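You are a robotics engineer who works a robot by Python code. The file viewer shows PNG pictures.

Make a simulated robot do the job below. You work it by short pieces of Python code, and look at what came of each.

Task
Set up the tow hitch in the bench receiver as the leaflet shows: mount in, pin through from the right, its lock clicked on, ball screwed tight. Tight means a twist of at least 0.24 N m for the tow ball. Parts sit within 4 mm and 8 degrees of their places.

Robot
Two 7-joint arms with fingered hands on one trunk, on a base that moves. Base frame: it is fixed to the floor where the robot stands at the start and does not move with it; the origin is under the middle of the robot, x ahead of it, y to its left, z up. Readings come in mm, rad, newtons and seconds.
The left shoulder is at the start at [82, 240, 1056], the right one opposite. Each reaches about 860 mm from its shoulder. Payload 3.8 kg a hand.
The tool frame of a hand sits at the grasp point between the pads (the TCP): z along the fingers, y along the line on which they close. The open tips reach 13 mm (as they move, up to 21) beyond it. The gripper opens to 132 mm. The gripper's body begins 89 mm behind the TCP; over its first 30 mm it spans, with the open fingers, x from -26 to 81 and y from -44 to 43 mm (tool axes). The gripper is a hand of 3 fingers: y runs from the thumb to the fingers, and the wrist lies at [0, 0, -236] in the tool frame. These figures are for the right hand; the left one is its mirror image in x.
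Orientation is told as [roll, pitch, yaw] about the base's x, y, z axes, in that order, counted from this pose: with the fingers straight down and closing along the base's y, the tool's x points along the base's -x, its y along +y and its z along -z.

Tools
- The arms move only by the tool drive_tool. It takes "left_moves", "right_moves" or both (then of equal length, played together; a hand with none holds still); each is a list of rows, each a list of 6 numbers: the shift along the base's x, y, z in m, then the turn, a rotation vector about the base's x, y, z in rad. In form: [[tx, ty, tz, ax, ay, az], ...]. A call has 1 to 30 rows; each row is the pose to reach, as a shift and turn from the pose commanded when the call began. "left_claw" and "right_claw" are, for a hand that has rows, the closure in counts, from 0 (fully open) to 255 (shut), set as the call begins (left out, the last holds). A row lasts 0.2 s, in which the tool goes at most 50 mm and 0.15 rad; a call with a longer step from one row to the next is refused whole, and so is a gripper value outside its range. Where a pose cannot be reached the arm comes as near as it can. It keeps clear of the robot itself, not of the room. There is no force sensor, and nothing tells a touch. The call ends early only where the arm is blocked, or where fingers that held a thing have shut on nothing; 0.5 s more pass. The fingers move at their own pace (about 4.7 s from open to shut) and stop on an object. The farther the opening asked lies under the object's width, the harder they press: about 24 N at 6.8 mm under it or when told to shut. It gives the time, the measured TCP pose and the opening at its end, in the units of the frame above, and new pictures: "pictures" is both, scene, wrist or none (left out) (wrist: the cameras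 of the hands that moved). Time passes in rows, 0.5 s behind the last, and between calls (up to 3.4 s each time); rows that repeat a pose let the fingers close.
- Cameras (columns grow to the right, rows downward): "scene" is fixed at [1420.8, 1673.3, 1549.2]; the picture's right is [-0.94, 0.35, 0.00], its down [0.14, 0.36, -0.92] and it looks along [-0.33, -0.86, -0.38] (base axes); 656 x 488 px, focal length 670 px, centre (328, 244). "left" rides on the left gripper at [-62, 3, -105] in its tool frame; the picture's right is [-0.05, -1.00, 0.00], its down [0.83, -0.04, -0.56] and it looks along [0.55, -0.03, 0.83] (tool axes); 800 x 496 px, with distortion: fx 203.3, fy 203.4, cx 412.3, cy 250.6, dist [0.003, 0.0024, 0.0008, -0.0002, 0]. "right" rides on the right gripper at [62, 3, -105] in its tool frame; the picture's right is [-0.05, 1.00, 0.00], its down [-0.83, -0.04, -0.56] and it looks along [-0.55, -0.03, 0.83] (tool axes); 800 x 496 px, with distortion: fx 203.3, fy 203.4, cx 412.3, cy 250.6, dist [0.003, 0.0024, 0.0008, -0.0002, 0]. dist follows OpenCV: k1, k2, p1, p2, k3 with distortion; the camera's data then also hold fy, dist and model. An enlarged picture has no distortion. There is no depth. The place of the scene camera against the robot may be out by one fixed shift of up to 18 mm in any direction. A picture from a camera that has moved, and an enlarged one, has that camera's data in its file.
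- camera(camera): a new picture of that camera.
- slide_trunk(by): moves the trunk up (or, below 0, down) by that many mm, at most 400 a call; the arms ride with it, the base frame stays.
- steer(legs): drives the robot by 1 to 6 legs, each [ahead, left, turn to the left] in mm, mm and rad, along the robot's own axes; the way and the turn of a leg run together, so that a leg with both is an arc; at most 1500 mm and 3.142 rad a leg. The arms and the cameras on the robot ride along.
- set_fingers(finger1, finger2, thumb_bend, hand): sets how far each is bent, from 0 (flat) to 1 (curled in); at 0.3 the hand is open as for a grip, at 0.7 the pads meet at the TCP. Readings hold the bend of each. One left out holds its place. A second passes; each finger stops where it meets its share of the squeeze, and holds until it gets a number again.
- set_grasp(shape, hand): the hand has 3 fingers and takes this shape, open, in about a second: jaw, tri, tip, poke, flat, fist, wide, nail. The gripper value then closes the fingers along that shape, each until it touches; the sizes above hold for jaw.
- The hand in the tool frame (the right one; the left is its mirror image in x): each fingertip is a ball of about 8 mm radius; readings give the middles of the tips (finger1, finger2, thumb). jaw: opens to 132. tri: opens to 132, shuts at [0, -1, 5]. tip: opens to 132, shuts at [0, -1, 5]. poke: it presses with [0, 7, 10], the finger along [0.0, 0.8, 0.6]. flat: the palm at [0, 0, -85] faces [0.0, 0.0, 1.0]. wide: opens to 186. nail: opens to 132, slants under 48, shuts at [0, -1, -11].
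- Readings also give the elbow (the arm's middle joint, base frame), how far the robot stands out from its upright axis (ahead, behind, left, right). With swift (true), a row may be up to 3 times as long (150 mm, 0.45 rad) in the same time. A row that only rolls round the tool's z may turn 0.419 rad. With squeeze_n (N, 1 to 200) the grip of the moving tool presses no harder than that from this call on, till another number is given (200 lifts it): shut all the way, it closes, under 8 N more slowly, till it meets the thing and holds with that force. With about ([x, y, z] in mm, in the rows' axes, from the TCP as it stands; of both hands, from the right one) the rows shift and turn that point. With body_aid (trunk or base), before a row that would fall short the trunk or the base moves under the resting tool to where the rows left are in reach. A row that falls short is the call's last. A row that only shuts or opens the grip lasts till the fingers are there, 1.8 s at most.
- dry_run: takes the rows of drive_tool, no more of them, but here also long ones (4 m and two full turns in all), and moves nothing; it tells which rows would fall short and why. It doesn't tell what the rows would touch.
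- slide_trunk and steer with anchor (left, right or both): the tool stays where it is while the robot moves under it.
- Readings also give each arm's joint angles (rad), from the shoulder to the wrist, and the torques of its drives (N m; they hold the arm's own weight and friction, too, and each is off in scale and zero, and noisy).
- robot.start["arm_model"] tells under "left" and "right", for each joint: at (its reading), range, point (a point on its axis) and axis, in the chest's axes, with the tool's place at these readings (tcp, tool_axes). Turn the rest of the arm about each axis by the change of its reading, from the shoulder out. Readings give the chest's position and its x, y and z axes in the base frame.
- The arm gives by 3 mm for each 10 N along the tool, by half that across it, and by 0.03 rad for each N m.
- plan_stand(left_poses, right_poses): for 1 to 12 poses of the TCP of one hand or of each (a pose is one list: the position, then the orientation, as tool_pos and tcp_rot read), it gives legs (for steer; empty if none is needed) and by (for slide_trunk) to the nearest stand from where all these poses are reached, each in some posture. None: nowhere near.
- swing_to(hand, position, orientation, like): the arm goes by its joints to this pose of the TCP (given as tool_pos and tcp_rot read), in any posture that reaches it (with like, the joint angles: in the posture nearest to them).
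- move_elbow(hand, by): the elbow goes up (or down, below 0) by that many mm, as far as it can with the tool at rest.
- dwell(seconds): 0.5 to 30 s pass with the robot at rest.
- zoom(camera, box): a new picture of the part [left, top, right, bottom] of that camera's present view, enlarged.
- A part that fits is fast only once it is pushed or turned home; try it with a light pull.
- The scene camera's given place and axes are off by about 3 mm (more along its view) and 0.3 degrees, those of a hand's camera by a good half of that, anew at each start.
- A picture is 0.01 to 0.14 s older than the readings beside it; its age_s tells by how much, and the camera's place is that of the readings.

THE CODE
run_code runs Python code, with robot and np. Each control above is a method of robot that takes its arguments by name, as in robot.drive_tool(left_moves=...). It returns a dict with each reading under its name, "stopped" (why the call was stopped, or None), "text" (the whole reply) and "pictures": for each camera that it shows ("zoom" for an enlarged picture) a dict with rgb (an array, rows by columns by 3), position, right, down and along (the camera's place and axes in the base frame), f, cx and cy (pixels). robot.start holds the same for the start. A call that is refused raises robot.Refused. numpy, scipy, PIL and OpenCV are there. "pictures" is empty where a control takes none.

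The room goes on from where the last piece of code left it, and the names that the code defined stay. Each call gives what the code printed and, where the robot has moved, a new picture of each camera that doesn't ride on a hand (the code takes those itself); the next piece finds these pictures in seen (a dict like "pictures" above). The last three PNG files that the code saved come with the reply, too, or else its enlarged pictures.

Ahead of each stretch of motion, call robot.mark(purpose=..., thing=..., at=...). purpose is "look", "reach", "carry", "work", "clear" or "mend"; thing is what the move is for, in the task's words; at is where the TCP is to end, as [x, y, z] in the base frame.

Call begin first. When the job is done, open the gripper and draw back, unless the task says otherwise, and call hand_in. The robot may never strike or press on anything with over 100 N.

Request:
begin()

```text
The code runs in /workdir/runs/start0.
clock: 0.0
left_tool_pos: [358.9, 487.2, 1087.4]
left_tcp_rot: [-0.001, 0.0, 0.001]
left_gripper_width: 132.0
left_shape: jaw
left_bend: [0.3, 0.3, 0.3]
left_fingertips: [[-12.0, 73.4, 5.4], [12.4, 73.5, 5.1], [-0.4, -75.7, 3.4]]
left_joint angles: [1.079, 2.339, -0.417, 1.681, -0.89, 1.738, -1.47]
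left_joint torques: [4.22, 9.28, 4.6, -1.44, 0.0, 0.23, -0.05]
left_elbow: [67.1, 495.0, 1254.8]
right_tool_pos: [370.1, 22.6, 1066.2]
right_tcp_rot: [-0.001, -0.002, 0.001]
right_gripper_width: 131.9
right_shape: jaw
right_bend: [0.3, 0.3, 0.3]
right_fingertips: [[11.7, 73.3, 5.0], [-12.7, 74.2, 4.5], [-0.5, -74.3, 4.2]]
right_joint angles: [2.248, 0.602, -0.85, 1.756, 1.93, -2.011, 0.216]
right_joint torques: [12.74, 4.68, 5.08, -1.84, 0.49, 0.05, 0.08]
right_elbow: [401.1, -239.0, 1165.5]
trunk travel left (down, up): [-365.0, 116.0]
robot x, y, heading: [-0.6, 0.8, 0.0]
stands out: [466.0, 280.0, 571.0, 312.0]
chest position: [43.1, -0.3, 1065.0]
chest axes: [[0.8852, 0.0, -0.4652], [0.0, 1.0, 0.0], [0.4652, 0.0, 0.8852]]
at 0 s; pictures: scene
```

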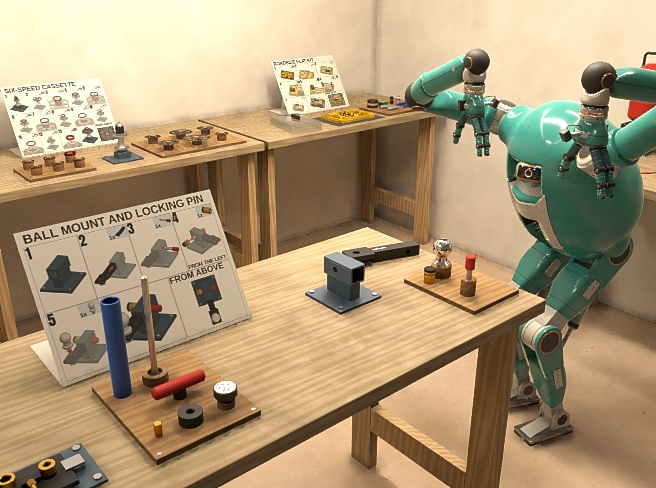

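```python
from PIL import Image
import cv2, json
def save(p,name):
    Image.fromarray(p['rgb']).save(name)
r=robot.zoom(camera='scene',box=[5,180,265,390]); save(r['pictures']['zoom'],'a.png')
print(r['text'])
r=robot.zoom(camera='scene',box=[295,215,530,325]); save(r['pictures']['zoom'],'b.png')
r=robot.zoom(camera='scene',box=[80,270,280,470]); save(r['pictures']['zoom'],'c.png')
print({k:v for k,v in r['pictures']['zoom'].items() if k!='rgb'})
print(robot.start.keys()); print(robot.start['arm_model'])
```

```text
2.32 times; it has an f, cx and cy of its own
{'position': array([1420.8, 1673.3, 1549.2]), 'right': array([-0.9357,  0.3529,  0.    ]), 'down': array([ 0.1357,  0.3598, -0.9231]), 'along': array([-0.3258, -0.8637, -0.3845]), 'f': 1635.7, 'cx': 689.1, 'cy': -63.4, 'age_s': 0.046}
dict_keys(['stopped', 'text', 'clock', 'left_tool_pos', 'left_tcp_rot', 'left_gripper_width', 'left_shape', 'left_bend', 'left_fingertips', 'left_joint angles', 'left_joint torques', 'left_elbow', 'right_tool_pos', 'right_tcp_rot', 'right_gripper_width', 'right_shape', 'right_bend', 'right_fingertips', 'right_joint angles', 'right_joint torques', 'right_elbow', 'trunk travel left (down, up)', 'robot x, y, heading', 'stands out', 'chest position', 'chest axes', 'pictures', 'arm_model'])
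{'left': {'at': [1.07774, 2.33822, -0.41731, 1.68093, -0.88977, 1.73887, -1.46957], 'range': [[-1.15192, 2.96706], [-0.40143, 2.56563], [-2.56563, 2.56563], [0.03491, 2.51327], [-2.86234, 2.86234], [-2.00713, 2.00713], [-3.00197, 3.00197]], 'point': [[20.0, 173.9, 0.0], [38.0, 239.7, 10.3], [-0.4, 316.1, 55.5], [-67.8, 494.0, 180.5], [-1.7, 507.7, 254.0], [158.3, 487.6, 376.3], [183.8, 487.6, 327.6]], 'axis': [[0.0, -0.9553, -0.2955], [0.4733, -0.2603, 0.8416], [0.3969, -0.7898, -0.4676], [0.527, 0.6132, -0.5884], [-0.7905, 0.0995, -0.6043], [0.0894, 0.9949, 0.0469], [-0.4652, 0.0001, 0.8852]], 'slides': [False, False, False, False, False, False, False], 'tcp': [268.2, 487.5, 167.0], 'tool_axes': [[-0.8852, 0.0, -0.4652], [0.0, 1.0, -0.0001], [0.4652, -0.0001, -0.8852]]}, 'right': {'at': [2.24729, 0.60231, -0.85085, 1.75493, 1.93051, -2.0101, 0.2166], 'range': [[-1.15192, 2.96706], [-0.40143, 2.56563], [-2.56563, 2.56563], [0.03491, 2.51327], [-2.86234, 2.86234], [-2.00713, 2.00713], [-3.00197, 3.00197]], 'point': [[20.0, -173.9, 0.0], [35.9, -233.1, 31.7], [107.9, -243.5, 95.4], [268.8, -241.9, 256.4], [253.9, -156.1, 304.9], [178.9, 22.8, 362.7], [204.6, 22.8, 314.0]], 'axis': [[0.0, -0.9553, 0.2955], [0.6261, -0.2304, -0.7449], [0.7444, -0.1078, 0.659], [-0.6238, -0.4645, 0.6286], [-0.3706, 0.8839, 0.2853], [0.8637, 0.215, 0.4559], [0.4668, 0.0001, -0.8844]], 'slides': [False, False, False, False, False, False, False], 'tcp': [289.2, 22.8, 153.7], 'tool_axes': [[-0.8844, -0.0001, -0.4668], [-0.0001, 1.0, 0.0], [0.4668, 0.0001, -0.8844]]}}
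at 0 s; pictures: a.png, b.png, c.png
```

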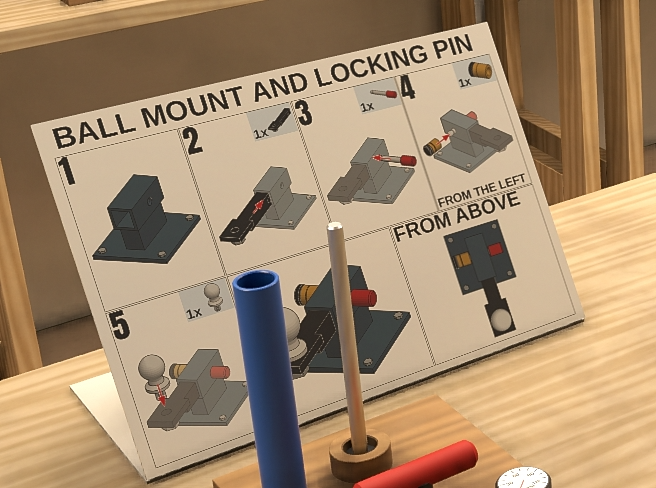

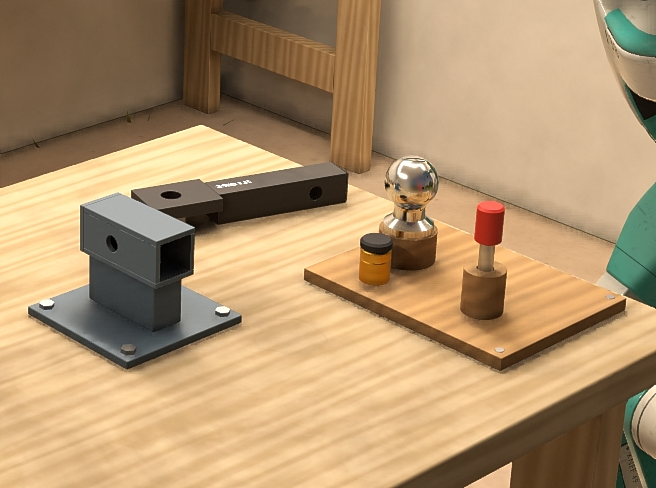

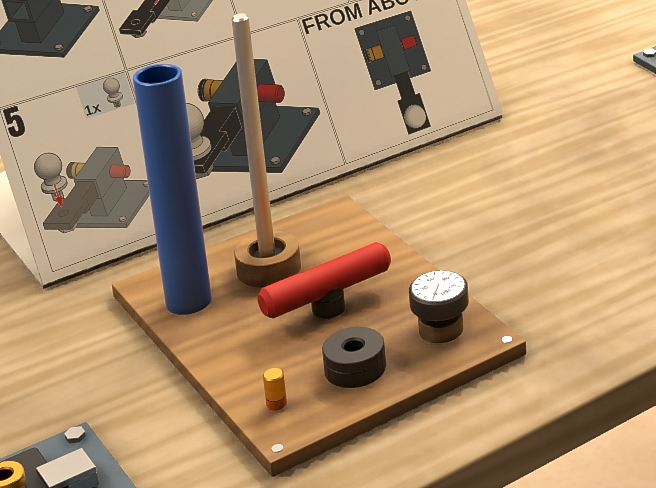

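```python
r=robot.zoom(camera='scene',box=[70,205,190,295]); save(r['pictures']['zoom'],'a.png')
r=robot.zoom(camera='scene',box=[155,195,265,335]); save(r['pictures']['zoom'],'b.png')
r=robot.zoom(camera='scene',box=[40,270,180,375]); save(r['pictures']['zoom'],'c.png')
```

```text
at 0 s; pictures: a.png, b.png, c.png
```

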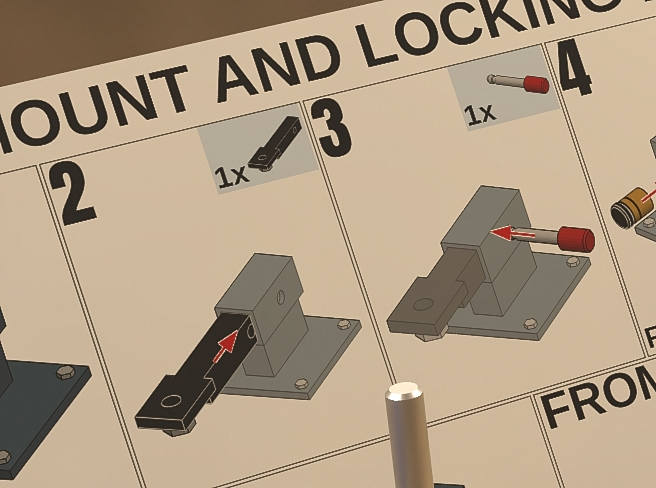

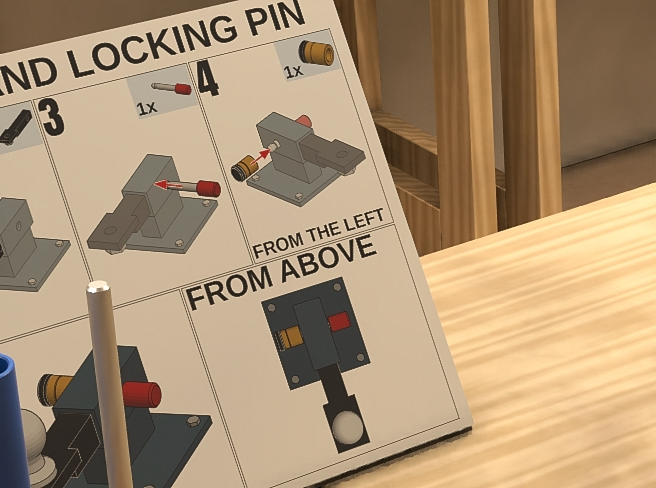

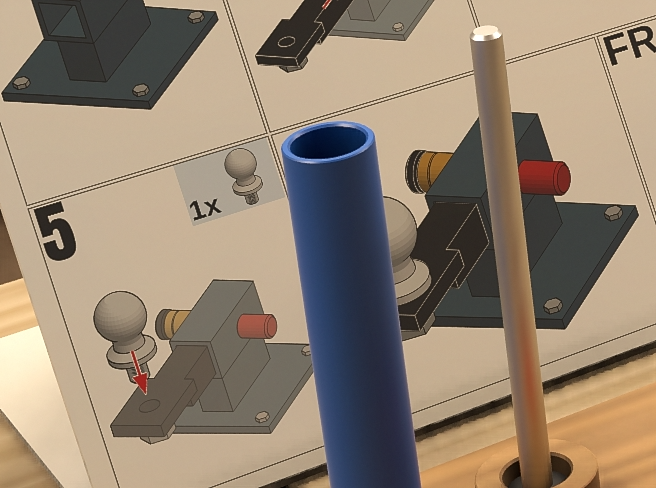

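```python
L0=robot.camera(camera='left')['pictures']['left']; save(L0,'a.png')
R0=robot.camera(camera='right')['pictures']['right']; save(R0,'b.png')
for p in (L0,R0): print({k:v for k,v in p.items() if k!='rgb'})
```

```text
{'position': array([ 421.3,  488.8, 1191.2]), 'right': array([ 5.340e-02, -9.985e-01,  3.000e-04]), 'down': array([-0.831 , -0.0443,  0.5545]), 'along': array([-0.5536, -0.0298, -0.8322]), 'f': 203.3, 'cx': 412.3, 'cy': 250.6, 'fy': 203.4, 'dist': array([ 0.003 ,  0.0024,  0.0008, -0.0002,  0.    ]), 'model': 'radial', 'age_s': 0.045}
{'position': array([ 308.2,   25.2, 1170.4]), 'right': array([ 5.190e-02,  9.987e-01, -4.000e-04]), 'down': array([ 0.8298, -0.0428,  0.5565]), 'along': array([ 0.5557, -0.0292, -0.8309]), 'f': 203.3, 'cx': 412.3, 'cy': 250.6, 'fy': 203.4, 'dist': array([ 0.003 ,  0.0024,  0.0008, -0.0002,  0.    ]), 'model': 'radial', 'age_s': 0.047}
at 0 s; pictures: a.png, b.png
```

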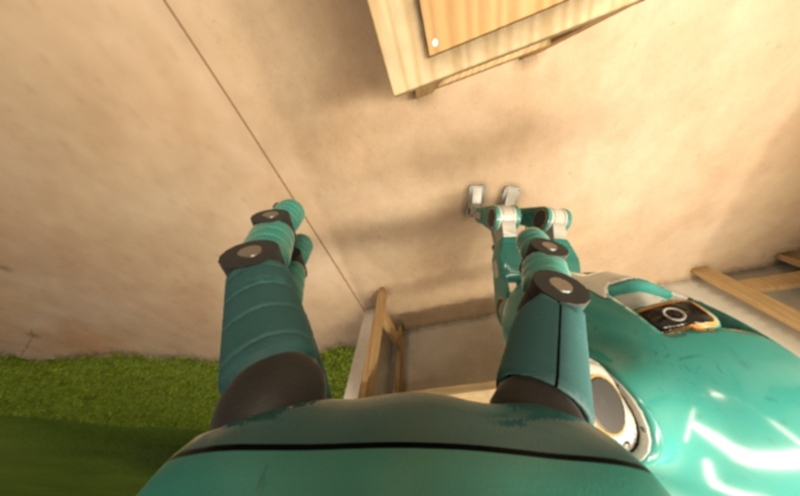

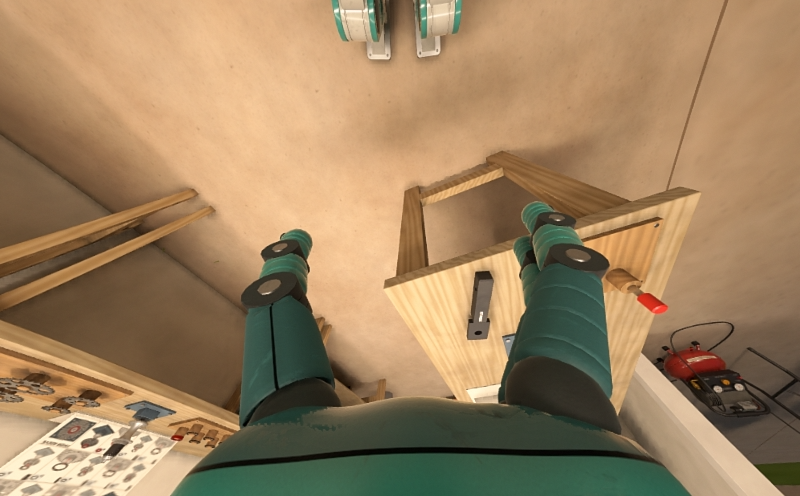

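```python
def ray(p,u,v):
    if 'dist' in p and p.get('dist') is not None:
        K=np.array([[p['f'],0,p['cx']],[0,p.get('fy',p['f']),p['cy']],[0,0,1]])
        x,y=cv2.undistortPoints(np.array([[[u,v]]],float),K,np.array(p['dist'],float))[0,0]
    else:
        x=(u-p['cx'])/p['f']; y=(v-p['cy'])/p.get('fy',p['f'])
    d=np.array(p['along'])+x*np.array(p['right'])+y*np.array(p['down'])
    return np.array(p['position'],float), d/np.linalg.norm(d)
def proj(p,X):
    X=np.atleast_2d(np.array(X,float))-p['position']
    c=np.stack([X@p['right'],X@p['down'],X@p['along']],1)
    if 'dist' in p and p.get('dist') is not None:
        K=np.array([[p['f'],0,p['cx']],[0,p.get('fy',p['f']),p['cy']],[0,0,1]])
        return cv2.projectPoints(c,np.zeros(3),np.zeros(3),K,np.array(p['dist'],float))[0][:,0]
    return np.stack([p['cx']+p['f']*c[:,0]/c[:,2],p['cy']+p.get('fy',p['f'])*c[:,1]/c[:,2]],1)
def onz(p,u,v,z):
    o,d=ray(p,u,v); return o+d*(z-o[2])/d[2]
def tri(*obs):
    A=np.zeros((3,3));b=np.zeros(3);rs=[]
    for p,u,v in obs:
        o,d=ray(p,u,v);M=np.eye(3)-np.outer(d,d);A+=M;b+=M@o;rs.append((o,M))
    X=np.linalg.solve(A,b)
    return X,[round(float(np.linalg.norm(M@(X-o))),2) for o,M in rs]
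np.set_printoptions(precision=3,suppress=True,linewidth=160)
def zoom(cam,box,name=None):
    p=robot.zoom(camera=cam,box=[float(b) for b in box])['pictures']['zoom']
    if name: save(p,name)
    return p
S0=robot.start['pictures']['scene']
RZ1=zoom('right',[370,240,550,352],'a.png')
RZ2=zoom('right',[550,170,790,330],'b.png')
LZ1=zoom('left',[350,0,530,112],'c.png')
for p in (RZ1,RZ2): print({k:v for k,v in p.items() if k!='rgb'}, p['rgb'].shape)
print(tri((S0,546,298),(R0,699,193),(L0,394,95)))
print(tri((S0,367,227),(R0,386,288)))
```

```text
{'position': array([ 308.2,   25.2, 1170.4]), 'right': array([ 0.052,  0.999, -0.   ]), 'down': array([ 0.83 , -0.043,  0.556]), 'along': array([ 0.556, -0.029, -0.831]), 'f': 904.4, 'cx': 188.1, 'cy': 48.2, 'age_s': 0.047} (499, 800, 3)
{'position': array([ 308.2,   25.2, 1170.4]), 'right': array([ 0.052,  0.999, -0.   ]), 'down': array([ 0.83 , -0.043,  0.556]), 'along': array([ 0.556, -0.029, -0.831]), 'f': 636.1, 'cx': -386.5, 'cy': 251.9, 'age_s': 0.047} (499, 800, 3)
(array([442.924, 520.203, 817.015]), [10.52, 7.68, 3.71])
(array([644.615, -53.844, 818.921]), [1.68, 1.68])
at 0 s; pictures: a.png, b.png, c.png
```

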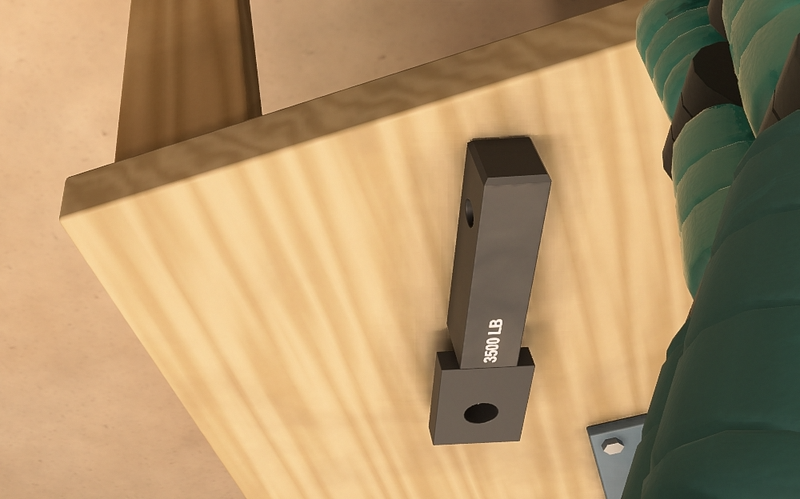

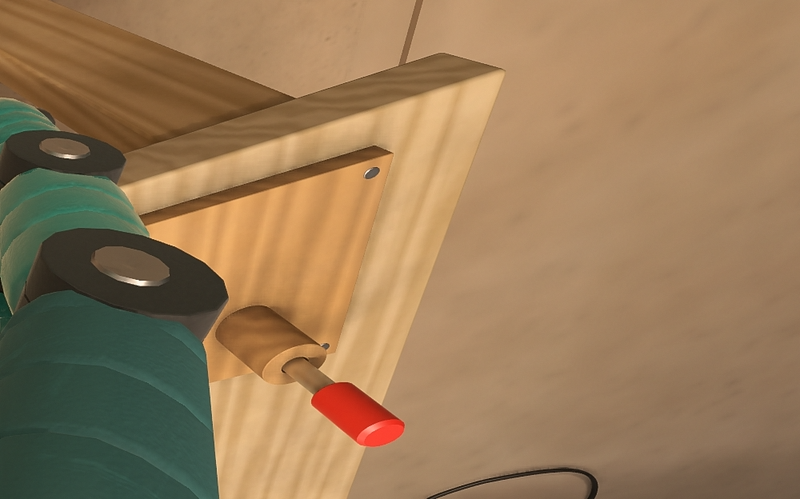

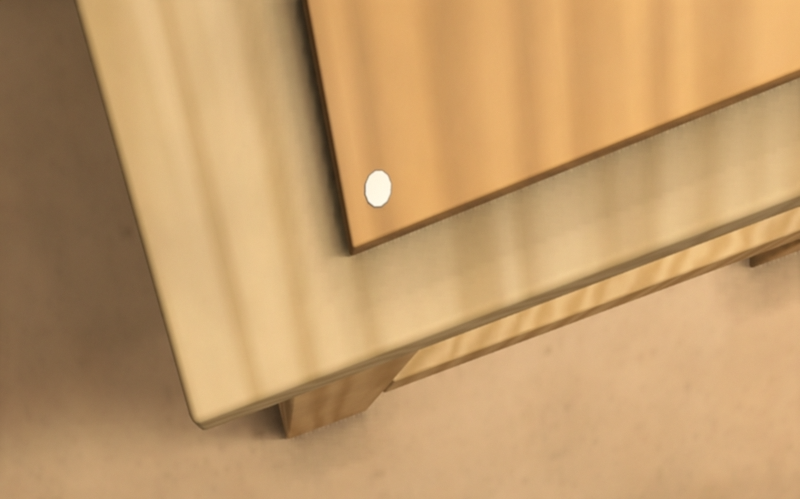

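```python
SZ1=zoom('scene',[295,240,405,322],'a.png')
SZ2=zoom('scene',[325,210,435,292],'b.png')
SZ3=zoom('scene',[400,228,530,324],'c.png')
```

```text
at 0 s; pictures: a.png, b.png, c.png
```

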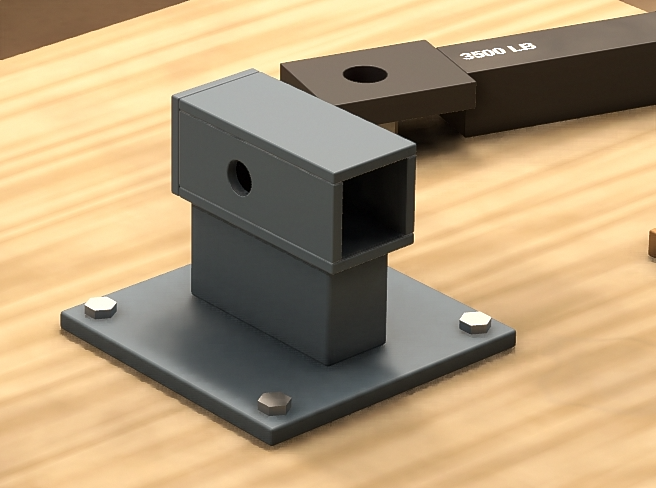

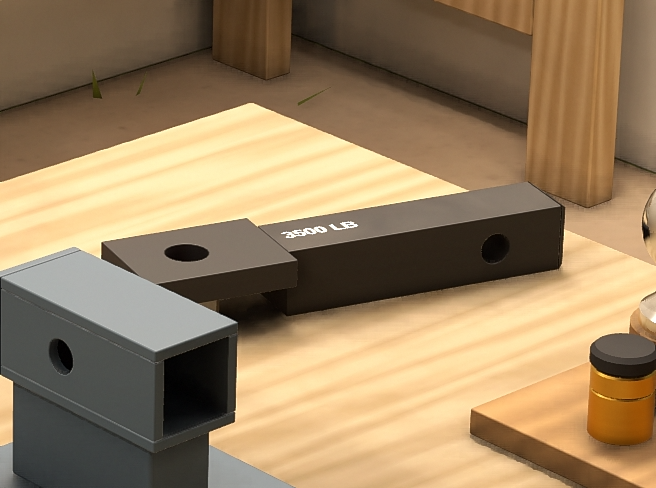

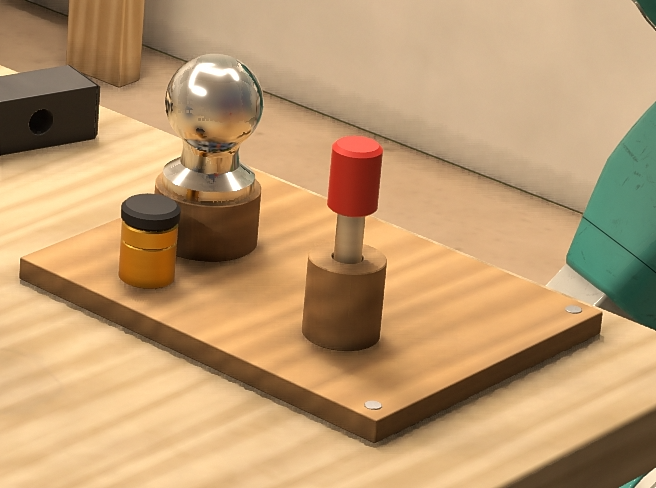

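```python
from scipy.optimize import least_squares
from scipy.spatial.transform import Rotation as Rot
def adj(p,dt=(0,0,0),dr=(0,0,0)):
    q=dict(p);Rm=Rot.from_rotvec(dr).as_matrix()
    q['position']=np.array(p['position'])+np.array(dt)
    for k in('right','down','along'): q[k]=Rm@np.array(p[k])
    return q
corr={
'tabR':[('s',SZ2,250,102),('r',RZ1,60,219)],
'm_end_a':[('s',SZ2,528,181),('r',RZ1,484,178)],
'm_end_b':[('s',SZ2,562,205),('r',RZ1,551,177)],
'm_pl_a':[('s',SZ2,101,241),('r',RZ1,434,445)],
'm_pl_c':[('s',SZ2,246,218),('r',RZ1,442,369)],
'm_pl_d':[('s',SZ2,298,260),('r',RZ1,534,365)],
'm_hole':[('s',SZ2,187,252),('r',RZ1,481,413)],
'pin':[('s',SZ3,357,146),('r',RZ2,382,433)],
'screw':[('s',SZ3,573,310),('r',RZ2,372,173),('l',LZ1,377,188)],
'trayc':[('s',SZ3,602,311),('r',RZ2,393,153),('l',LZ1,353,250)],
'tabL':[('r',RZ2,505,69),('l',LZ1,200,423)],
}
for k,v in corr.items(): print(k,*tri(*[o[1:] for o in v]))
def res(x):
    out=[]
    A={'s':(x[0:3],x[3:6]),'r':(x[6:9],x[9:12]),'l':(x[12:15],x[15:18])}
    for i,(k,v) in enumerate(corr.items()):
        X=x[18+3*i:21+3*i]
        for c,p,u,w in v: out+=list((proj(adj(p,*A[c]),X)[0]-[u,w])/1.5)
    out+=list(x[0:3]/10)+list(x[3:6]/0.004)+list(x[6:9]/1.5)+list(x[9:12]/0.003)+list(x[12:15]/1.5)+list(x[15:18]/0.003)
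    return np.array(out)
x0=np.concatenate([np.zeros(18)]+[tri(*[o[1:] for o in v])[0] for v in corr.values()])
s=least_squares(res,x0,x_scale='jac');print(s.cost,s.x[:18])
for i,k in enumerate(corr): print(k,s.x[18+3*i:21+3*i])
SA=(s.x[0:3],s.x[3:6])
```

```text
tabR [644.811 -58.505 818.77 ] [4.23, 4.23]
m_end_a [598.898 151.978 848.88 ] [4.96, 4.96]
m_end_b [598.77  183.537 849.304] [5.72, 5.72]
m_pl_a [809.816 148.499 850.25 ] [4.94, 4.94]
m_pl_c [738.515 146.246 849.768] [5.12, 5.12]
m_pl_d [736.656 197.059 849.694] [6.01, 6.01]
m_hole [778.977 172.818 850.18 ] [5.45, 5.45]
pin [614.08  453.831 924.784] [6.88, 6.88]
screw [497.484 468.53  828.971] [9.27, 5.78, 4.57]
trayc [484.711 473.868 828.339] [9.15, 6.17, 4.27]
tabL [444.628 514.711 819.624] [1.52, 1.52]
5.56384993710046 [  3.808 -16.459  -1.53    0.     -0.002  -0.001  -0.734  -0.588  -0.048  -0.002   0.002   0.003   0.648   0.958   0.082   0.001  -0.001   0.   ]
tabR [650.153 -61.941 817.05 ]
m_end_a [603.679 149.477 847.883]
m_end_b [603.341 180.986 848.458]
m_pl_a [815.333 147.315 849.693]
m_pl_c [743.96  144.693 848.979]
m_pl_d [741.813 195.649 849.002]
m_hole [784.367 171.6   849.555]
pin [616.217 448.443 924.564]
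screw [500.031 465.774 828.649]
trayc [486.947 471.05  827.857]
tabL [444.285 516.821 816.181]
at 0 s; pictures: none, as the robot has not moved
```

```python
ZT=817.0
def up(p,box,k,name,pts=None):
    l,t,r_,b=box
    im=cv2.resize(p['rgb'][t:b,l:r_],None,fx=k,fy=k,interpolation=cv2.INTER_CUBIC)
    if pts is not None:
        for u,v in pts: cv2.circle(im,(int(round((u-l+.5)*k-.5)),int(round((v-t+.5)*k-.5))),2,(255,0,0),-1)
    Image.fromarray(im).save(name)
s1=adj(SZ1,*SA);s2=adj(SZ2,*SA);s3=adj(SZ3,*SA)
# receiver frame: u = out of mouth direction, w = left of u
def recm(x):
    cx,cy,th,bl0,bl1,bw,bh,t0,t1,tw,zt,zb,hu,hz=x
    u=np.array([np.cos(th),np.sin(th),0]);w=np.array([-u[1],u[0],0]);c=np.array([cx,cy,ZT]);z=np.array([0,0,1.])
    P=lambda a,b,h:c+a*u+b*w+h*z
    return [(P(bl1,-bw,0),(272,445)),(P(bl1,-bw,bh),(272,428)),(P(bl1,bw,bh),(516,329)),(P(bl1,bw,0),(515,346)),(P(bl0,-bw,bh),(60,311)),(P(bl0,-bw,0),(61,328)),
     (P(0,-tw,zt),(333,173)),(P(0,tw,zt),(417,144)),(P(0,-tw,zb),(332,274)),(P(0,tw,zb),(414,243)),(P(t0,-tw,zt),(171,95)),(P(t0,tw,zt),(252,69)),(P(t0,-tw,zb),(173,192)),(P(hu,-tw,hz),(240,178))]
f=lambda x:np.concatenate([proj(s1,X)[0]-uv for X,uv in recm(x)])
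s=least_squares(f,[850,380,1.9,-100,20,60,8,-100,0,20,100,60,-50,80]);print(s.cost,s.x,np.degrees(s.x[2]))
for X,uv in recm(s.x): print(X,uv,proj(s1,X)[0]-uv)
print('tray',[onz(s3,*uv,828.5) for uv in [(20,259),(377,420),(602,311)]])
print('lock bottom front',onz(s3,147,289,828.5),'ball holder front',onz(s3,207,262,828.5),'pin holder',onz(s3,341,351,828.5))
print('table edge',np.degrees(np.arctan2(516.8+61.9,444.3-650.2)))
sS=adj(S0,*SA)
print([onz(sS,*uv,ZT) for uv in [(250,319),(63,387),(30,347),(200,480),(0,340),(260,412)]])
```

```text
3.991482154419821 [  870.928   383.236     1.907  -114.828    14.464    64.189     7.503   -96.394 10515.164    21.24     95.821    53.509   -54.543    74.663] 109.27181984620371
[926.746 418.075 817.   ] (272, 445) [-0.197  0.977]
[926.746 418.075 824.503] (272, 428) [-0.085  0.495]
[805.562 375.704 824.503] (516, 329) [-0.345 -0.206]
[805.562 375.704 817.   ] (515, 346) [ 0.105 -0.38 ]
[969.419 296.028 824.503] (60, 311) [ 0.634 -0.333]
[969.419 296.028 817.   ] (61, 328) [-0.091 -0.635]
[890.977 390.246 912.821] (333, 173) [0.752 0.578]
[850.878 376.226 912.821] (417, 144) [-1.024 -0.294]
[890.977 390.246 870.509] (332, 274) [ 0.467 -0.087]
[850.878 376.226 870.509] (414, 243) [-0.151 -0.272]
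[922.792 299.253 912.821] (171, 95) [0.411 0.529]
[882.693 285.233 912.821] (252, 69) [ 0.688 -0.85 ]
[922.792 299.253 870.509] (173, 192) [-1.163  0.376]
[908.979 338.76  891.663] (240, 178) [ 0. -0.]
tray [array([719.628, 322.174, 828.5  ]), array([645.93 , 527.418, 828.5  ]), array([487.413, 471.89 , 828.5  ])]
lock bottom front [677.601 373.908 828.5  ] ball holder front [635.696 357.875 828.5  ] pin holder [625.151 463.623 828.5  ]
table edge 109.58543032440505
[array([1122.443,  363.349,  817.   ]), array([1516.314,  492.422,  817.   ]), array([1578.445,  316.418,  817.   ]), array([1322.611,  828.833,  817.   ]), array([1638.509,  263.512,  817.   ]), array([1191.33 ,  697.543,  817.   ])]
at 0 s; pictures: none, as the robot has not moved
```

```python
HZ=zoom('scene',[430,40,656,208],'a.png')
BZ=zoom('scene',[330,90,656,460],'b.png')
HZ2=zoom('right',[220,170,640,430],'c.png')
C0=np.array([870.9,383.2,ZT]);TH=np.radians(19.4)
A_=np.array([np.cos(TH),np.sin(TH),0]);U_=np.array([-np.sin(TH),np.cos(TH),0]);Z_=np.array([0,0,1.])
def T(a,u,h): return C0+a*A_+u*U_+h*Z_
def iT(X): X=np.array(X)-C0; return np.array([X@A_,X@U_,X@Z_])
for n,uv,z in [('leaf',(250,319),ZT),('leaf2',(63,387),ZT),('tray2 corner',(260,411),828),('tray2 c2',(188,351),828),('rod',(155,381),828),('gauge',(226,405),828),('blue',(122,394),828)]:
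    print(n,iT(onz(sS,*uv,z)))
print('corner',iT([444.3,516.8,817]),iT([650,-62,817]))
X=onz(sS,155,381,828)
for h in (1000,1020,1040): print(h,proj(sS,[X[0],X[1],h]))
o,d=ray(sS,209,190); t=((T(230,0,0)-o)@A_)/(d@A_); print('leaf top',iT(o+t*d))
```

```text
leaf [ 230.667 -102.277    0.   ]
leaf2 [ 645.049 -111.361    0.   ]
tray2 corner [413.135 200.179  11.   ]
tray2 c2 [411.248 -56.087  11.   ]
rod [510.899  -2.24   11.   ]
gauge [449.185 147.041  11.   ]
blue [575.703  -3.199  11.   ]
corner [-358.002  267.714    0.   ] [-356.236 -346.548    0.   ]
1000 [[145.223 299.113]]
1020 [[144.013 288.997]]
1040 [[142.788 278.749]]
leaf top [ 230.    -243.79   266.663]
at 0 s; pictures: a.png, b.png, c.png
```

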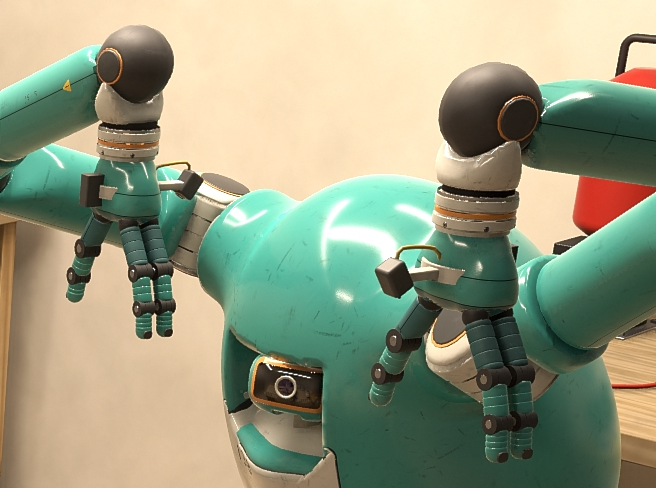

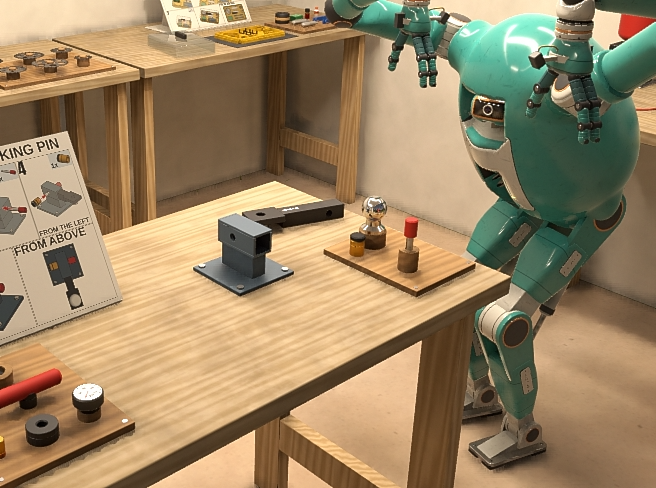

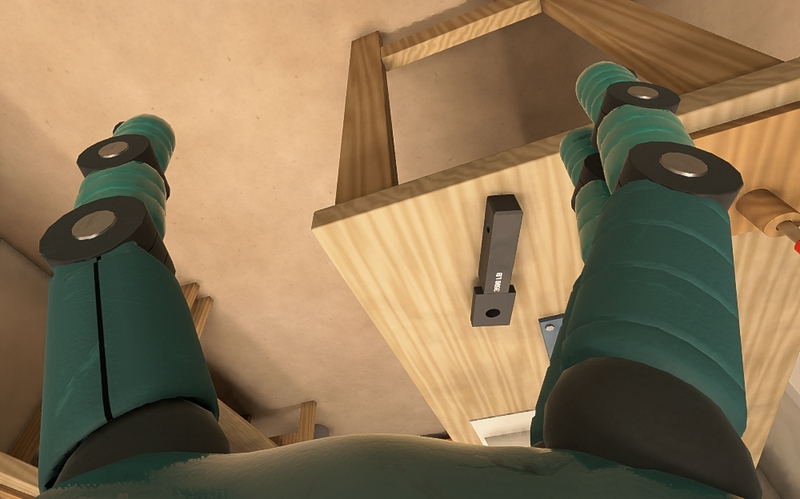

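```python
print('chest eye',tri((adj(HZ,*SA),286,388),(L0,675,316)))
AM=robot.start['arm_model']
def fk_chest(h,q):
    m=AM[h];R=np.eye(3);t=np.zeros(3);pts=[];axs=[]
    for i in range(7):
        p=np.array(m['point'][i]);a=np.array(m['axis'][i]);a=a/np.linalg.norm(a)
        pts.append(R@p+t);axs.append(R@a)
        th=q[i]-m['at'][i];K=np.array([[0,-a[2],a[1]],[a[2],0,-a[0]],[-a[1],a[0],0]]);Ri=np.eye(3)+np.sin(th)*K+(1-np.cos(th))*K@K
        t=R@(p-Ri@p)+t;R=R@Ri
    return R@np.array(m['tcp'])+t,R@np.array(m['tool_axes']).T,np.array(pts),np.array(axs)
def chest_of(r): return np.array(r['chest position'],float),np.array(r['chest axes'],float).T
def fk(h,q,ch):
    p,R,pts,axs=fk_chest(h,q);return ch[0]+ch[1]@p,ch[1]@R,ch[0]+pts@ch[1].T,axs@ch[1].T
R_DOWN=np.diag([-1.,1,-1])
def Rtool(rpy): return Rot.from_euler('xyz',rpy).as_matrix()@R_DOWN
def rpy_of(R): return Rot.from_matrix(R@R_DOWN.T).as_euler('xyz')
ch0=chest_of(robot.start)
for h in('left','right'):
    p,R,pts,_=fk(h,robot.start[h+'_joint angles'],ch0);print(p,rpy_of(R));print(pts)
def Rz(t): return Rot.from_rotvec([0,0,t]).as_matrix()
def RV(v): return Rot.from_rotvec(v).as_matrix()
def chest_at(x,y,hd,ch=ch0): return Rz(hd)@ch[0]+[x,y,0],Rz(hd)@ch[1]
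def ik(h,P,R,ch,q0,it=60):
    rg=np.array(AM[h]['range']);q=np.array(q0,float)
    for k in range(it):
        p,Rc,pts,axs=fk(h,q,ch)
        e=np.concatenate([(P-p)/300,Rot.from_matrix(R@Rc.T).as_rotvec()])
        J=np.concatenate([np.cross(axs,p-pts).T/300,axs.T])
        Jp=J.T@np.linalg.inv(J@J.T+1e-3*np.eye(6))
        g=np.clip(0.35-(q-rg[:,0]),0,None)-np.clip(0.35-(rg[:,1]-q),0,None)
        dq=Jp@e+(np.eye(7)-Jp@J)@g*0.3*(k<it-10)
        dq*=min(1,0.3/max(1e-9,np.abs(dq).max()))
        q=np.clip(q+dq,rg[:,0],rg[:,1])
    p,Rc,pts,axs=fk(h,q,ch)
    return q,np.linalg.norm(P-p),np.linalg.norm(Rot.from_matrix(R@Rc.T).as_rotvec()),pts
def frame(z,x):
    z=np.array(z,float);z/=np.linalg.norm(z);x=np.array(x,float);x=x-z*(x@z);x/=np.linalg.norm(x);return np.stack([x,np.cross(z,x),z],1)
# small parts
def cyl_from(p,ul,ur,v,X):
    d=(np.array(X)-p['position'])@p['along'];return (ur-ul)*d/p['f']
vd=np.array([-743,-1283,0.]);vd/=np.linalg.norm(vd)
for n,fr,ul,ur in [('lock',onz(s3,147,289,828.5),119,176),('ballholder',onz(s3,207,262,828.5),154,259),('pinholder',onz(s3,341,351,828.5),303,381)]:
    D=cyl_from(s3,ul,ur,0,fr);c=fr+vd*D/2;print(n,D,c,iT(c))
def zat(p,u,v,XY):
    o,d=ray(p,u,v);t=((np.array(XY[:2])-o[:2])@d[:2])/(d[:2]@d[:2]);return o+t*d
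print('lock top',zat(s3,151,205,[671,362]),'cap dia',cyl_from(s3,121,181,0,[671,362,860]))
print('ball c',zat(s3,214,103,[623,336]),cyl_from(s3,165,264,0,[623,336,900]),'holder top',zat(s3,208,187,[623,336]))
print('pin top',zat(s3,357,146,[616,448]),'head bottom',zat(s3,353,206,[616,448]),'holder top',zat(s3,347,259,[616,448]),cyl_from(s3,330,381,0,[616,448,900]),cyl_from(s3,336,363.5,0,[616,448,880]))
```

```text
chest eye (array([159.222,  31.208, 960.297]), [3.17, 3.17])
[ 358.396  487.167 1088.644] [ 0.001 -0.002 -0.001]
[[  60.804  173.6   1055.696]
 [  81.55   239.393 1056.454]
 [  68.498  315.766 1114.345]
 [  66.769  493.595 1256.436]
 [ 159.42   507.262 1290.904]
 [ 357.888  487.113 1325.041]
 [ 357.943  487.149 1270.069]]
[ 370.393   22.464 1066.86 ] [-0.    -0.004  0.002]
[[  60.804 -174.2   1055.696]
 [  89.622 -233.397 1076.374]
 [ 182.981 -243.753 1099.323]
 [ 400.259 -242.062 1167.143]
 [ 409.436 -156.276 1217.067]
 [ 369.547   22.511 1303.177]
 [ 369.743   22.5   1248.112]]
lock 27.433264820804386 [670.727 362.038 828.5  ] [-195.837   46.53    11.5  ]
ballholder 51.38873017829348 [622.82 335.64 828.5 ] [-249.793   37.543   11.5  ]
pinholder 36.14884780750674 [616.094 447.982 828.5  ] [-218.821  145.74    11.5  ]
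lock top [671.277 361.839 866.749] cap dia 28.88246639587342
ball c [624.28  335.225 902.326] 48.32020229788357 holder top [624.339 335.189 857.331]
pin top [615.858 448.095 924.429] head bottom [615.383 448.413 894.29 ] holder top [615.884 448.078 867.173] 23.468963922527774 12.717449206621849
at 0 s; pictures: none, as the robot has not moved
```

```python
from scipy.spatial.transform import Slerp
def follow(h,q,ch,poses,n=12):
    p,R,_,_=fk(h,q,ch)
    for name,P,Rn in poses:
        rv=Rot.from_matrix(Rn@R.T).as_rotvec();worst=0
        for k in range(1,n+1):
            q,e,er,pts=ik(h,p+(P-p)*k/n,RV(rv*k/n)@R,ch,q,25);worst=max(worst,e+er*100)
        print(f'{name:12s}',q,'err %.1f worst %.1f'%(e+100*er,worst),'turn %.0f'%np.degrees(np.linalg.norm(rv)),'elbow',iT(pts[3]).round())
        p,R=P,Rn
    return q
HD=TH-np.pi/2
c30,s30=np.cos(np.radians(25)),np.sin(np.radians(25))
md=np.array([np.cos(np.radians(2)),np.sin(np.radians(2)),0])
for a0,u0 in[(-90,490)]:
    B=T(a0,u0,0);ch=chest_at(B[0],B[1],HD);print(B)
    follow('right',robot.start['right_joint angles'],ch,[
     ('m above',np.array([718,169,950.]),frame(-Z_,md)),('m grasp',np.array([718,169,838.]),frame(-Z_,md)),
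     ('m up',np.array([718,169,980.]),frame(-Z_,md)),('m over',T(0,130,160),frame(-Z_,U_)),('m pre',T(0,130,80),frame(-Z_,U_)),('m in',T(0,25,80),frame(-Z_,U_)),
     ('pin',T(-219,146,97),frame(-Z_*c30-U_*s30,U_)),('pin up',T(-219,146,200),frame(-Z_*c30-U_*s30,U_)),
     ('pin pre',T(-120,-54,75),frame(A_*c30-Z_*s30,Z_)),('pin in',T(-42,-54,75),frame(A_*c30-Z_*s30,Z_)),
     ('ball',T(-250,37,90),frame(-Z_,A_)),('ball in',T(0,89,140),frame(-Z_,A_))])
    follow('left',robot.start['left_joint angles'],ch,[
     ('ready',T(150,100,220),frame(-Z_,-A_)),
     ('lock',T(-196,46,38),frame(-Z_*c30-A_*s30,-A_)),('lock up',T(-150,46,170),frame(-Z_*c30-A_*s30,-A_)),
     ('mid',T(0,0,180),frame(-Z_*.7-A_*.7,-U_)),
     ('lock pre',T(90,-54,75),frame(-A_*c30-Z_*s30,-Z_)),('lock in',T(45,-54,75),frame(-A_*c30-Z_*s30,-Z_))])
def leg_between(p0,p1):
    d=Rz(-p0[2])[:2,:2]@(np.array(p1[:2])-p0[:2]);t=p1[2]-p0[2]
    V=np.array([[np.sin(t),-(1-np.cos(t))],[1-np.cos(t),np.sin(t)]])/t
    return list(np.linalg.solve(V,d))+[t]
def along_leg(p0,l,s):
    t=l[2]*s+1e-9;V=np.array([[np.sin(t),-(1-np.cos(t))],[1-np.cos(t),np.sin(t)]])/t
    return np.array(p0[:2])+Rz(p0[2])[:2,:2]@V@np.array(l[:2])*s
P0=np.array([-0.6,0.8,0]);P1=np.r_[T(-540,540,0)[:2],np.radians(-30)];P2=np.r_[T(-90,490,0)[:2],HD]
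l1=leg_between(P0,P1);l2=leg_between(P1,P2);print(l1,l2)
path=[along_leg(P0,l1,s) for s in np.linspace(0,1,20)]+[along_leg(P1,l2,s) for s in np.linspace(0,1,20)]
print('min corner distance',min(np.linalg.norm(p-[444,517]) for p in path))
for p,n in((L0,'a.png'),(R0,'b.png')):
    im=p['rgb'].copy()
    for u,v in proj(p,[[x,y,0] for x,y in path]): cv2.circle(im,(int(u),int(v)),2,(255,0,0),-1)
    Image.fromarray(im).save(n)
def pose6(P,R): return [float(v) for v in list(P)+list(rpy_of(R))]
print(robot.plan_stand(left_poses=[pose6(T(-196,46,38),frame(-Z_*c30-A_*s30,-A_)),pose6(T(90,-54,75),frame(-A_*c30-Z_*s30,-Z_))],right_poses=[pose6([718,169,838.],frame(-Z_,md)),pose6(T(-42,-54,75),frame(A_*c30-Z_*s30,Z_)),pose6(T(0,89,140),frame(-Z_,A_))])['text'])
```

```text
[623.251 815.485 817.   ]
m above      [ 2.301  0.78  -1.636  0.999  1.947 -1.579  0.987] err 0.0 worst 0.0 turn 108 elbow [-382.   97.  356.]
m grasp      [ 2.141  0.767 -1.679  1.083  1.88  -1.38   1.033] err 0.0 worst 0.0 turn 0 elbow [-390.   87.  305.]
m up         [ 2.343  0.768 -1.626  0.944  1.962 -1.638  0.962] err 0.0 worst 0.0 turn 0 elbow [-375.  100.  368.]
m over       [ 2.436  0.547 -1.332  1.754  1.98  -1.546  0.173] err 0.0 worst 0.0 turn 107 elbow [-298.  106.  392.]
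m pre        [ 2.326  0.512 -1.433  1.831  1.838 -1.423  0.226] err 0.0 worst 0.0 turn 0 elbow [-294.   92.  352.]
m in         [ 2.278  0.492 -1.458  1.476  1.827 -1.483 -0.114] err 0.0 worst 0.0 turn 0 elbow [-292.   87.  335.]
pin          [ 2.345  1.214 -1.453  2.513  1.475 -1.482  0.462] err 85.1 worst 85.1 turn 25 elbow [-504.  162.  384.]
pin up       [ 2.37   1.239 -1.043  2.513  1.86  -1.691  0.294] err 10.3 worst 80.0 turn 0 elbow [-509.  175.  399.]
pin pre      [ 1.491  1.125 -1.005  1.661  2.377 -0.802  0.414] err 0.0 worst 0.0 turn 120 elbow [-539.  164.  189.]
pin in       [ 1.607  0.971 -1.109  1.639  2.27  -0.679  0.555] err 0.0 worst 0.0 turn 0 elbow [-492.  129.  189.]
ball         [ 2.224  1.254 -1.525  2.035  1.847 -1.447  1.234] err 0.0 worst 0.0 turn 65 elbow [-520.  162.  355.]
ball in      [ 2.442  0.549 -1.446  1.656  1.979 -1.483  1.608] err 0.0 worst 0.0 turn 0 elbow [-298.  105.  391.]
ready        [ 0.094  2.363  0.807  1.966 -0.823  1.514  0.868] err 0.0 worst 0.0 turn 90 elbow [364. 309. 453.]
lock         [-0.92   2.566  1.526  1.835 -1.338  0.863  1.473] err 239.8 worst 239.8 turn 25 elbow [328. 185. 344.]
lock up      [-0.686  2.566  1.574  1.74  -0.991  1.07   1.271] err 148.2 worst 230.7 turn 0 elbow [317. 200. 391.]
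mid          [-0.812  2.4    1.451  1.718 -0.59   0.96   2.158] err 0.0 worst 130.9 turn 92 elbow [365. 224. 362.]
lock pre     [-0.927  2.507  0.884  1.337  0.311  1.106  2.671] err 0.0 worst 0.0 turn 92 elbow [352. 198. 328.]
lock in      [-0.914  2.554  0.918  1.404  0.327  0.997  2.691] err 0.0 worst 0.0 turn 0 elbow [339. 189. 330.]
[np.float64(-7.901467013839354), np.float64(743.8783040834672), np.float64(-0.5235987755982988)] [np.float64(207.3259433931402), np.float64(413.2959541033811), np.float64(-0.7086036763096978)]
min corner distance 290.5135891926914
legs: [[750.0, 750.0, 0.0], [0.0, 0.0, -1.047]]
by: 100.0
at 0 s; pictures: scene, a.png, b.png
```

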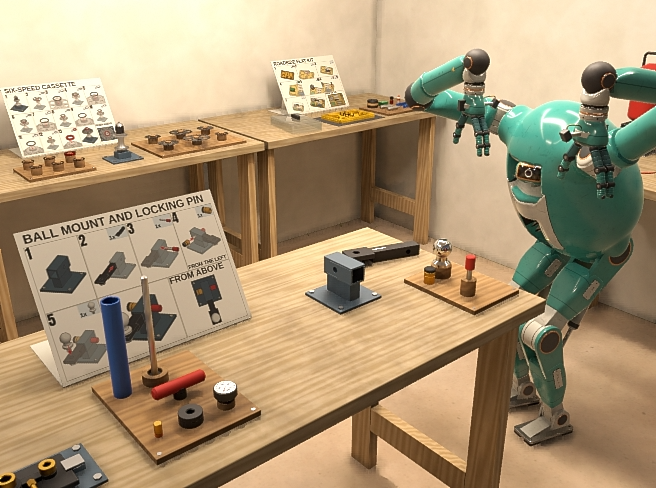

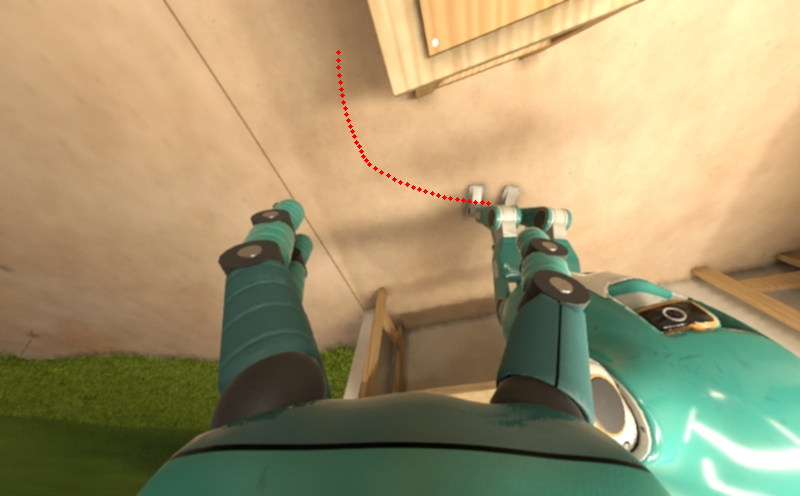

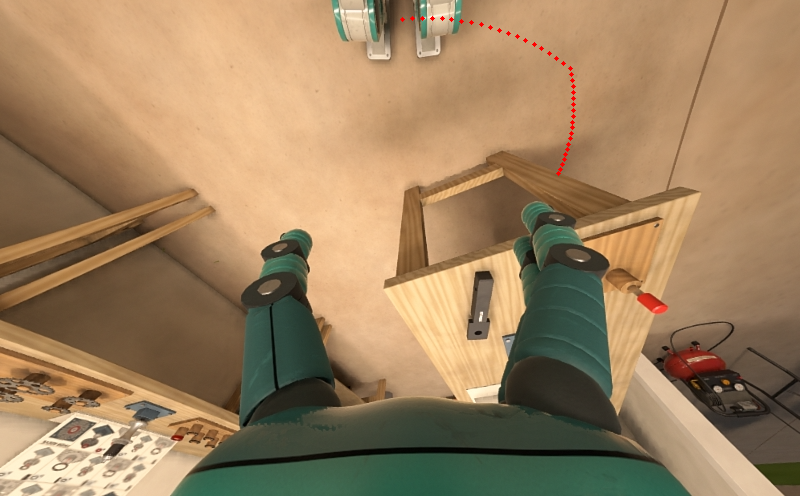

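```python
rng=np.random.default_rng(0)
def margin(h,q):
    rg=np.array(AM[h]['range']);return min((q-rg[:,0]).min(),(rg[:,1]-q).min())
def multi(h,P,R,ch,n=24,show=5):
    rg=np.array(AM[h]['range']);out=[]
    for i in range(n):
        q,e,er,pts=ik(h,P,R,ch,rng.uniform(rg[:,0],rg[:,1]),50)
        if e<1 and er<.01: out.append((margin(h,q),q,iT(pts[3]).round()))
    out.sort(key=lambda o:-o[0])
    for o in out[:show]: print('   %.2f'%o[0],o[1],o[2])
    return out
B=T(-70,500,0);ch=chest_at(B[0],B[1],HD)
def lean(az,t,cam=1,hand='right'):
    d=np.cos(np.radians(az))*A_+np.sin(np.radians(az))*U_;t=np.radians(t)
    return frame(-Z_*np.cos(t)-d*np.sin(t),d*cam*(1 if hand=='right' else -1))
for az in(0,30,60,150,180,210):
    print('pin',az);q,e,er,pts=ik('right',T(-219,146,97),lean(az,25),ch,[2.3,.8,-1.4,2,1.8,-1.5,0.],120);print('   ',q,e,er,iT(pts[3]).round())
print('lock');multi('left',T(-196,46,38),lean(0,25,1,'left'),ch,40,8)
print('lock in');multi('left',T(45,-54,75),frame(-A_*c30-Z_*s30,-Z_),ch,40,10)
print('mount',ik('right',np.array([718,169,980.]),frame(-Z_,md),ch,[2.3,.8,-1.6,1,1.9,-1.5,1.],120)[:3])
```

```text
pin 0
    [ 2.467  0.945 -1.69   2.232  1.95  -1.645  1.686] 1.7053025658242404e-13 3.220514552405756e-16 [-402.  139.  407.]
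pin 30
    [ 2.452  0.974 -1.617  2.407  1.775 -1.646  1.353] 1.2710574864626038e-13 2.6162737204762505e-16 [-411.  142.  405.]
pin 60
    [ 2.38   1.084 -1.51   2.513  1.595 -1.625  0.94 ] 20.62502639081823 0.07207030645957595 [-447.  151.  390.]
pin 150
    [ 1.729  1.669 -0.953  2.513  1.708 -1.112 -1.194] 36.0115143888392 0.08937697187017216 [-594.  280.  317.]
pin 180
    [ 1.789  1.646 -1.077  2.432  1.974 -1.114 -1.947] 2.7847474288855413e-13 4.661633889268403e-16 [-590.  271.  318.]
pin 210
    [ 1.785  1.503 -1.07   2.254  2.12  -1.318 -2.513] 1.6077746776921858e-13 1.4769677399410576e-16 [-571.  232.  301.]
lock
   0.54 [ 1.707  0.493 -0.929  1.723 -1.794  1.463  1.489] [185.  99. 164.]
   0.37 [ 1.587  0.38  -0.753  1.717 -1.932  1.637  1.436] [164. 114. 121.]
   0.36 [ 2.608  0.543 -2.114  1.725 -0.725  0.488  1.127] [133. 132. 424.]
   0.33 [ 1.561  0.35  -0.713  1.716  1.175 -1.677 -1.722] [158. 118. 111.]
   0.33 [ 2.639  0.523 -2.156  1.725  2.507 -0.462 -2.082] [126. 137. 431.]
   0.31 [ 2.658  0.509 -2.183  1.724 -0.571  0.448  1.01 ] [121. 140. 435.]
   0.30 [ 1.545  0.329 -0.687  1.715 -1.991  1.704  1.408] [154. 121. 105.]
   0.28 [ 1.529  0.309 -0.662  1.715  1.128 -1.729 -1.746] [149. 124. 100.]
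lock in
   0.56 [ 1.083  0.792 -0.124  1.547  1.851 -1.445  0.574] [344. 210.  63.]
   0.54 [ 1.08   0.766 -0.094  1.547  1.823 -1.472  0.581] [338. 210.  58.]
   0.47 [ 1.076  0.701 -0.021  1.547  1.755 -1.54   0.596] [323. 209.  47.]
   0.43 [ 1.087  0.817 -0.154  1.547 -1.263  1.418 -2.576] [349. 211.  68.]
   0.41 [ 1.097  0.867 -0.215  1.548 -1.209  1.367 -2.594] [359. 211.  79.]
   0.34 [ 1.081  0.584  0.106  1.547 -1.506  1.665 -2.529] [294. 205.  30.]
   0.34 [ 1.082  0.582  0.109  1.547 -1.509  1.668 -2.529] [293. 205.  30.]
   0.33 [ 1.082  0.573  0.118  1.547  1.625 -1.677  0.613] [291. 205.  29.]
   0.33 [ 1.082  0.572  0.12   1.547  1.623 -1.678  0.613] [291. 205.  28.]
   0.33 [ 1.083  0.569  0.122  1.547 -1.521  1.681 -2.528] [290. 205.  28.]
mount (array([ 2.324,  0.776, -1.611,  0.888,  1.939, -1.656,  0.901]), np.float64(0.0), np.float64(1.437303078536318e-16))
at 0 s; pictures: none, as the robot has not moved
```

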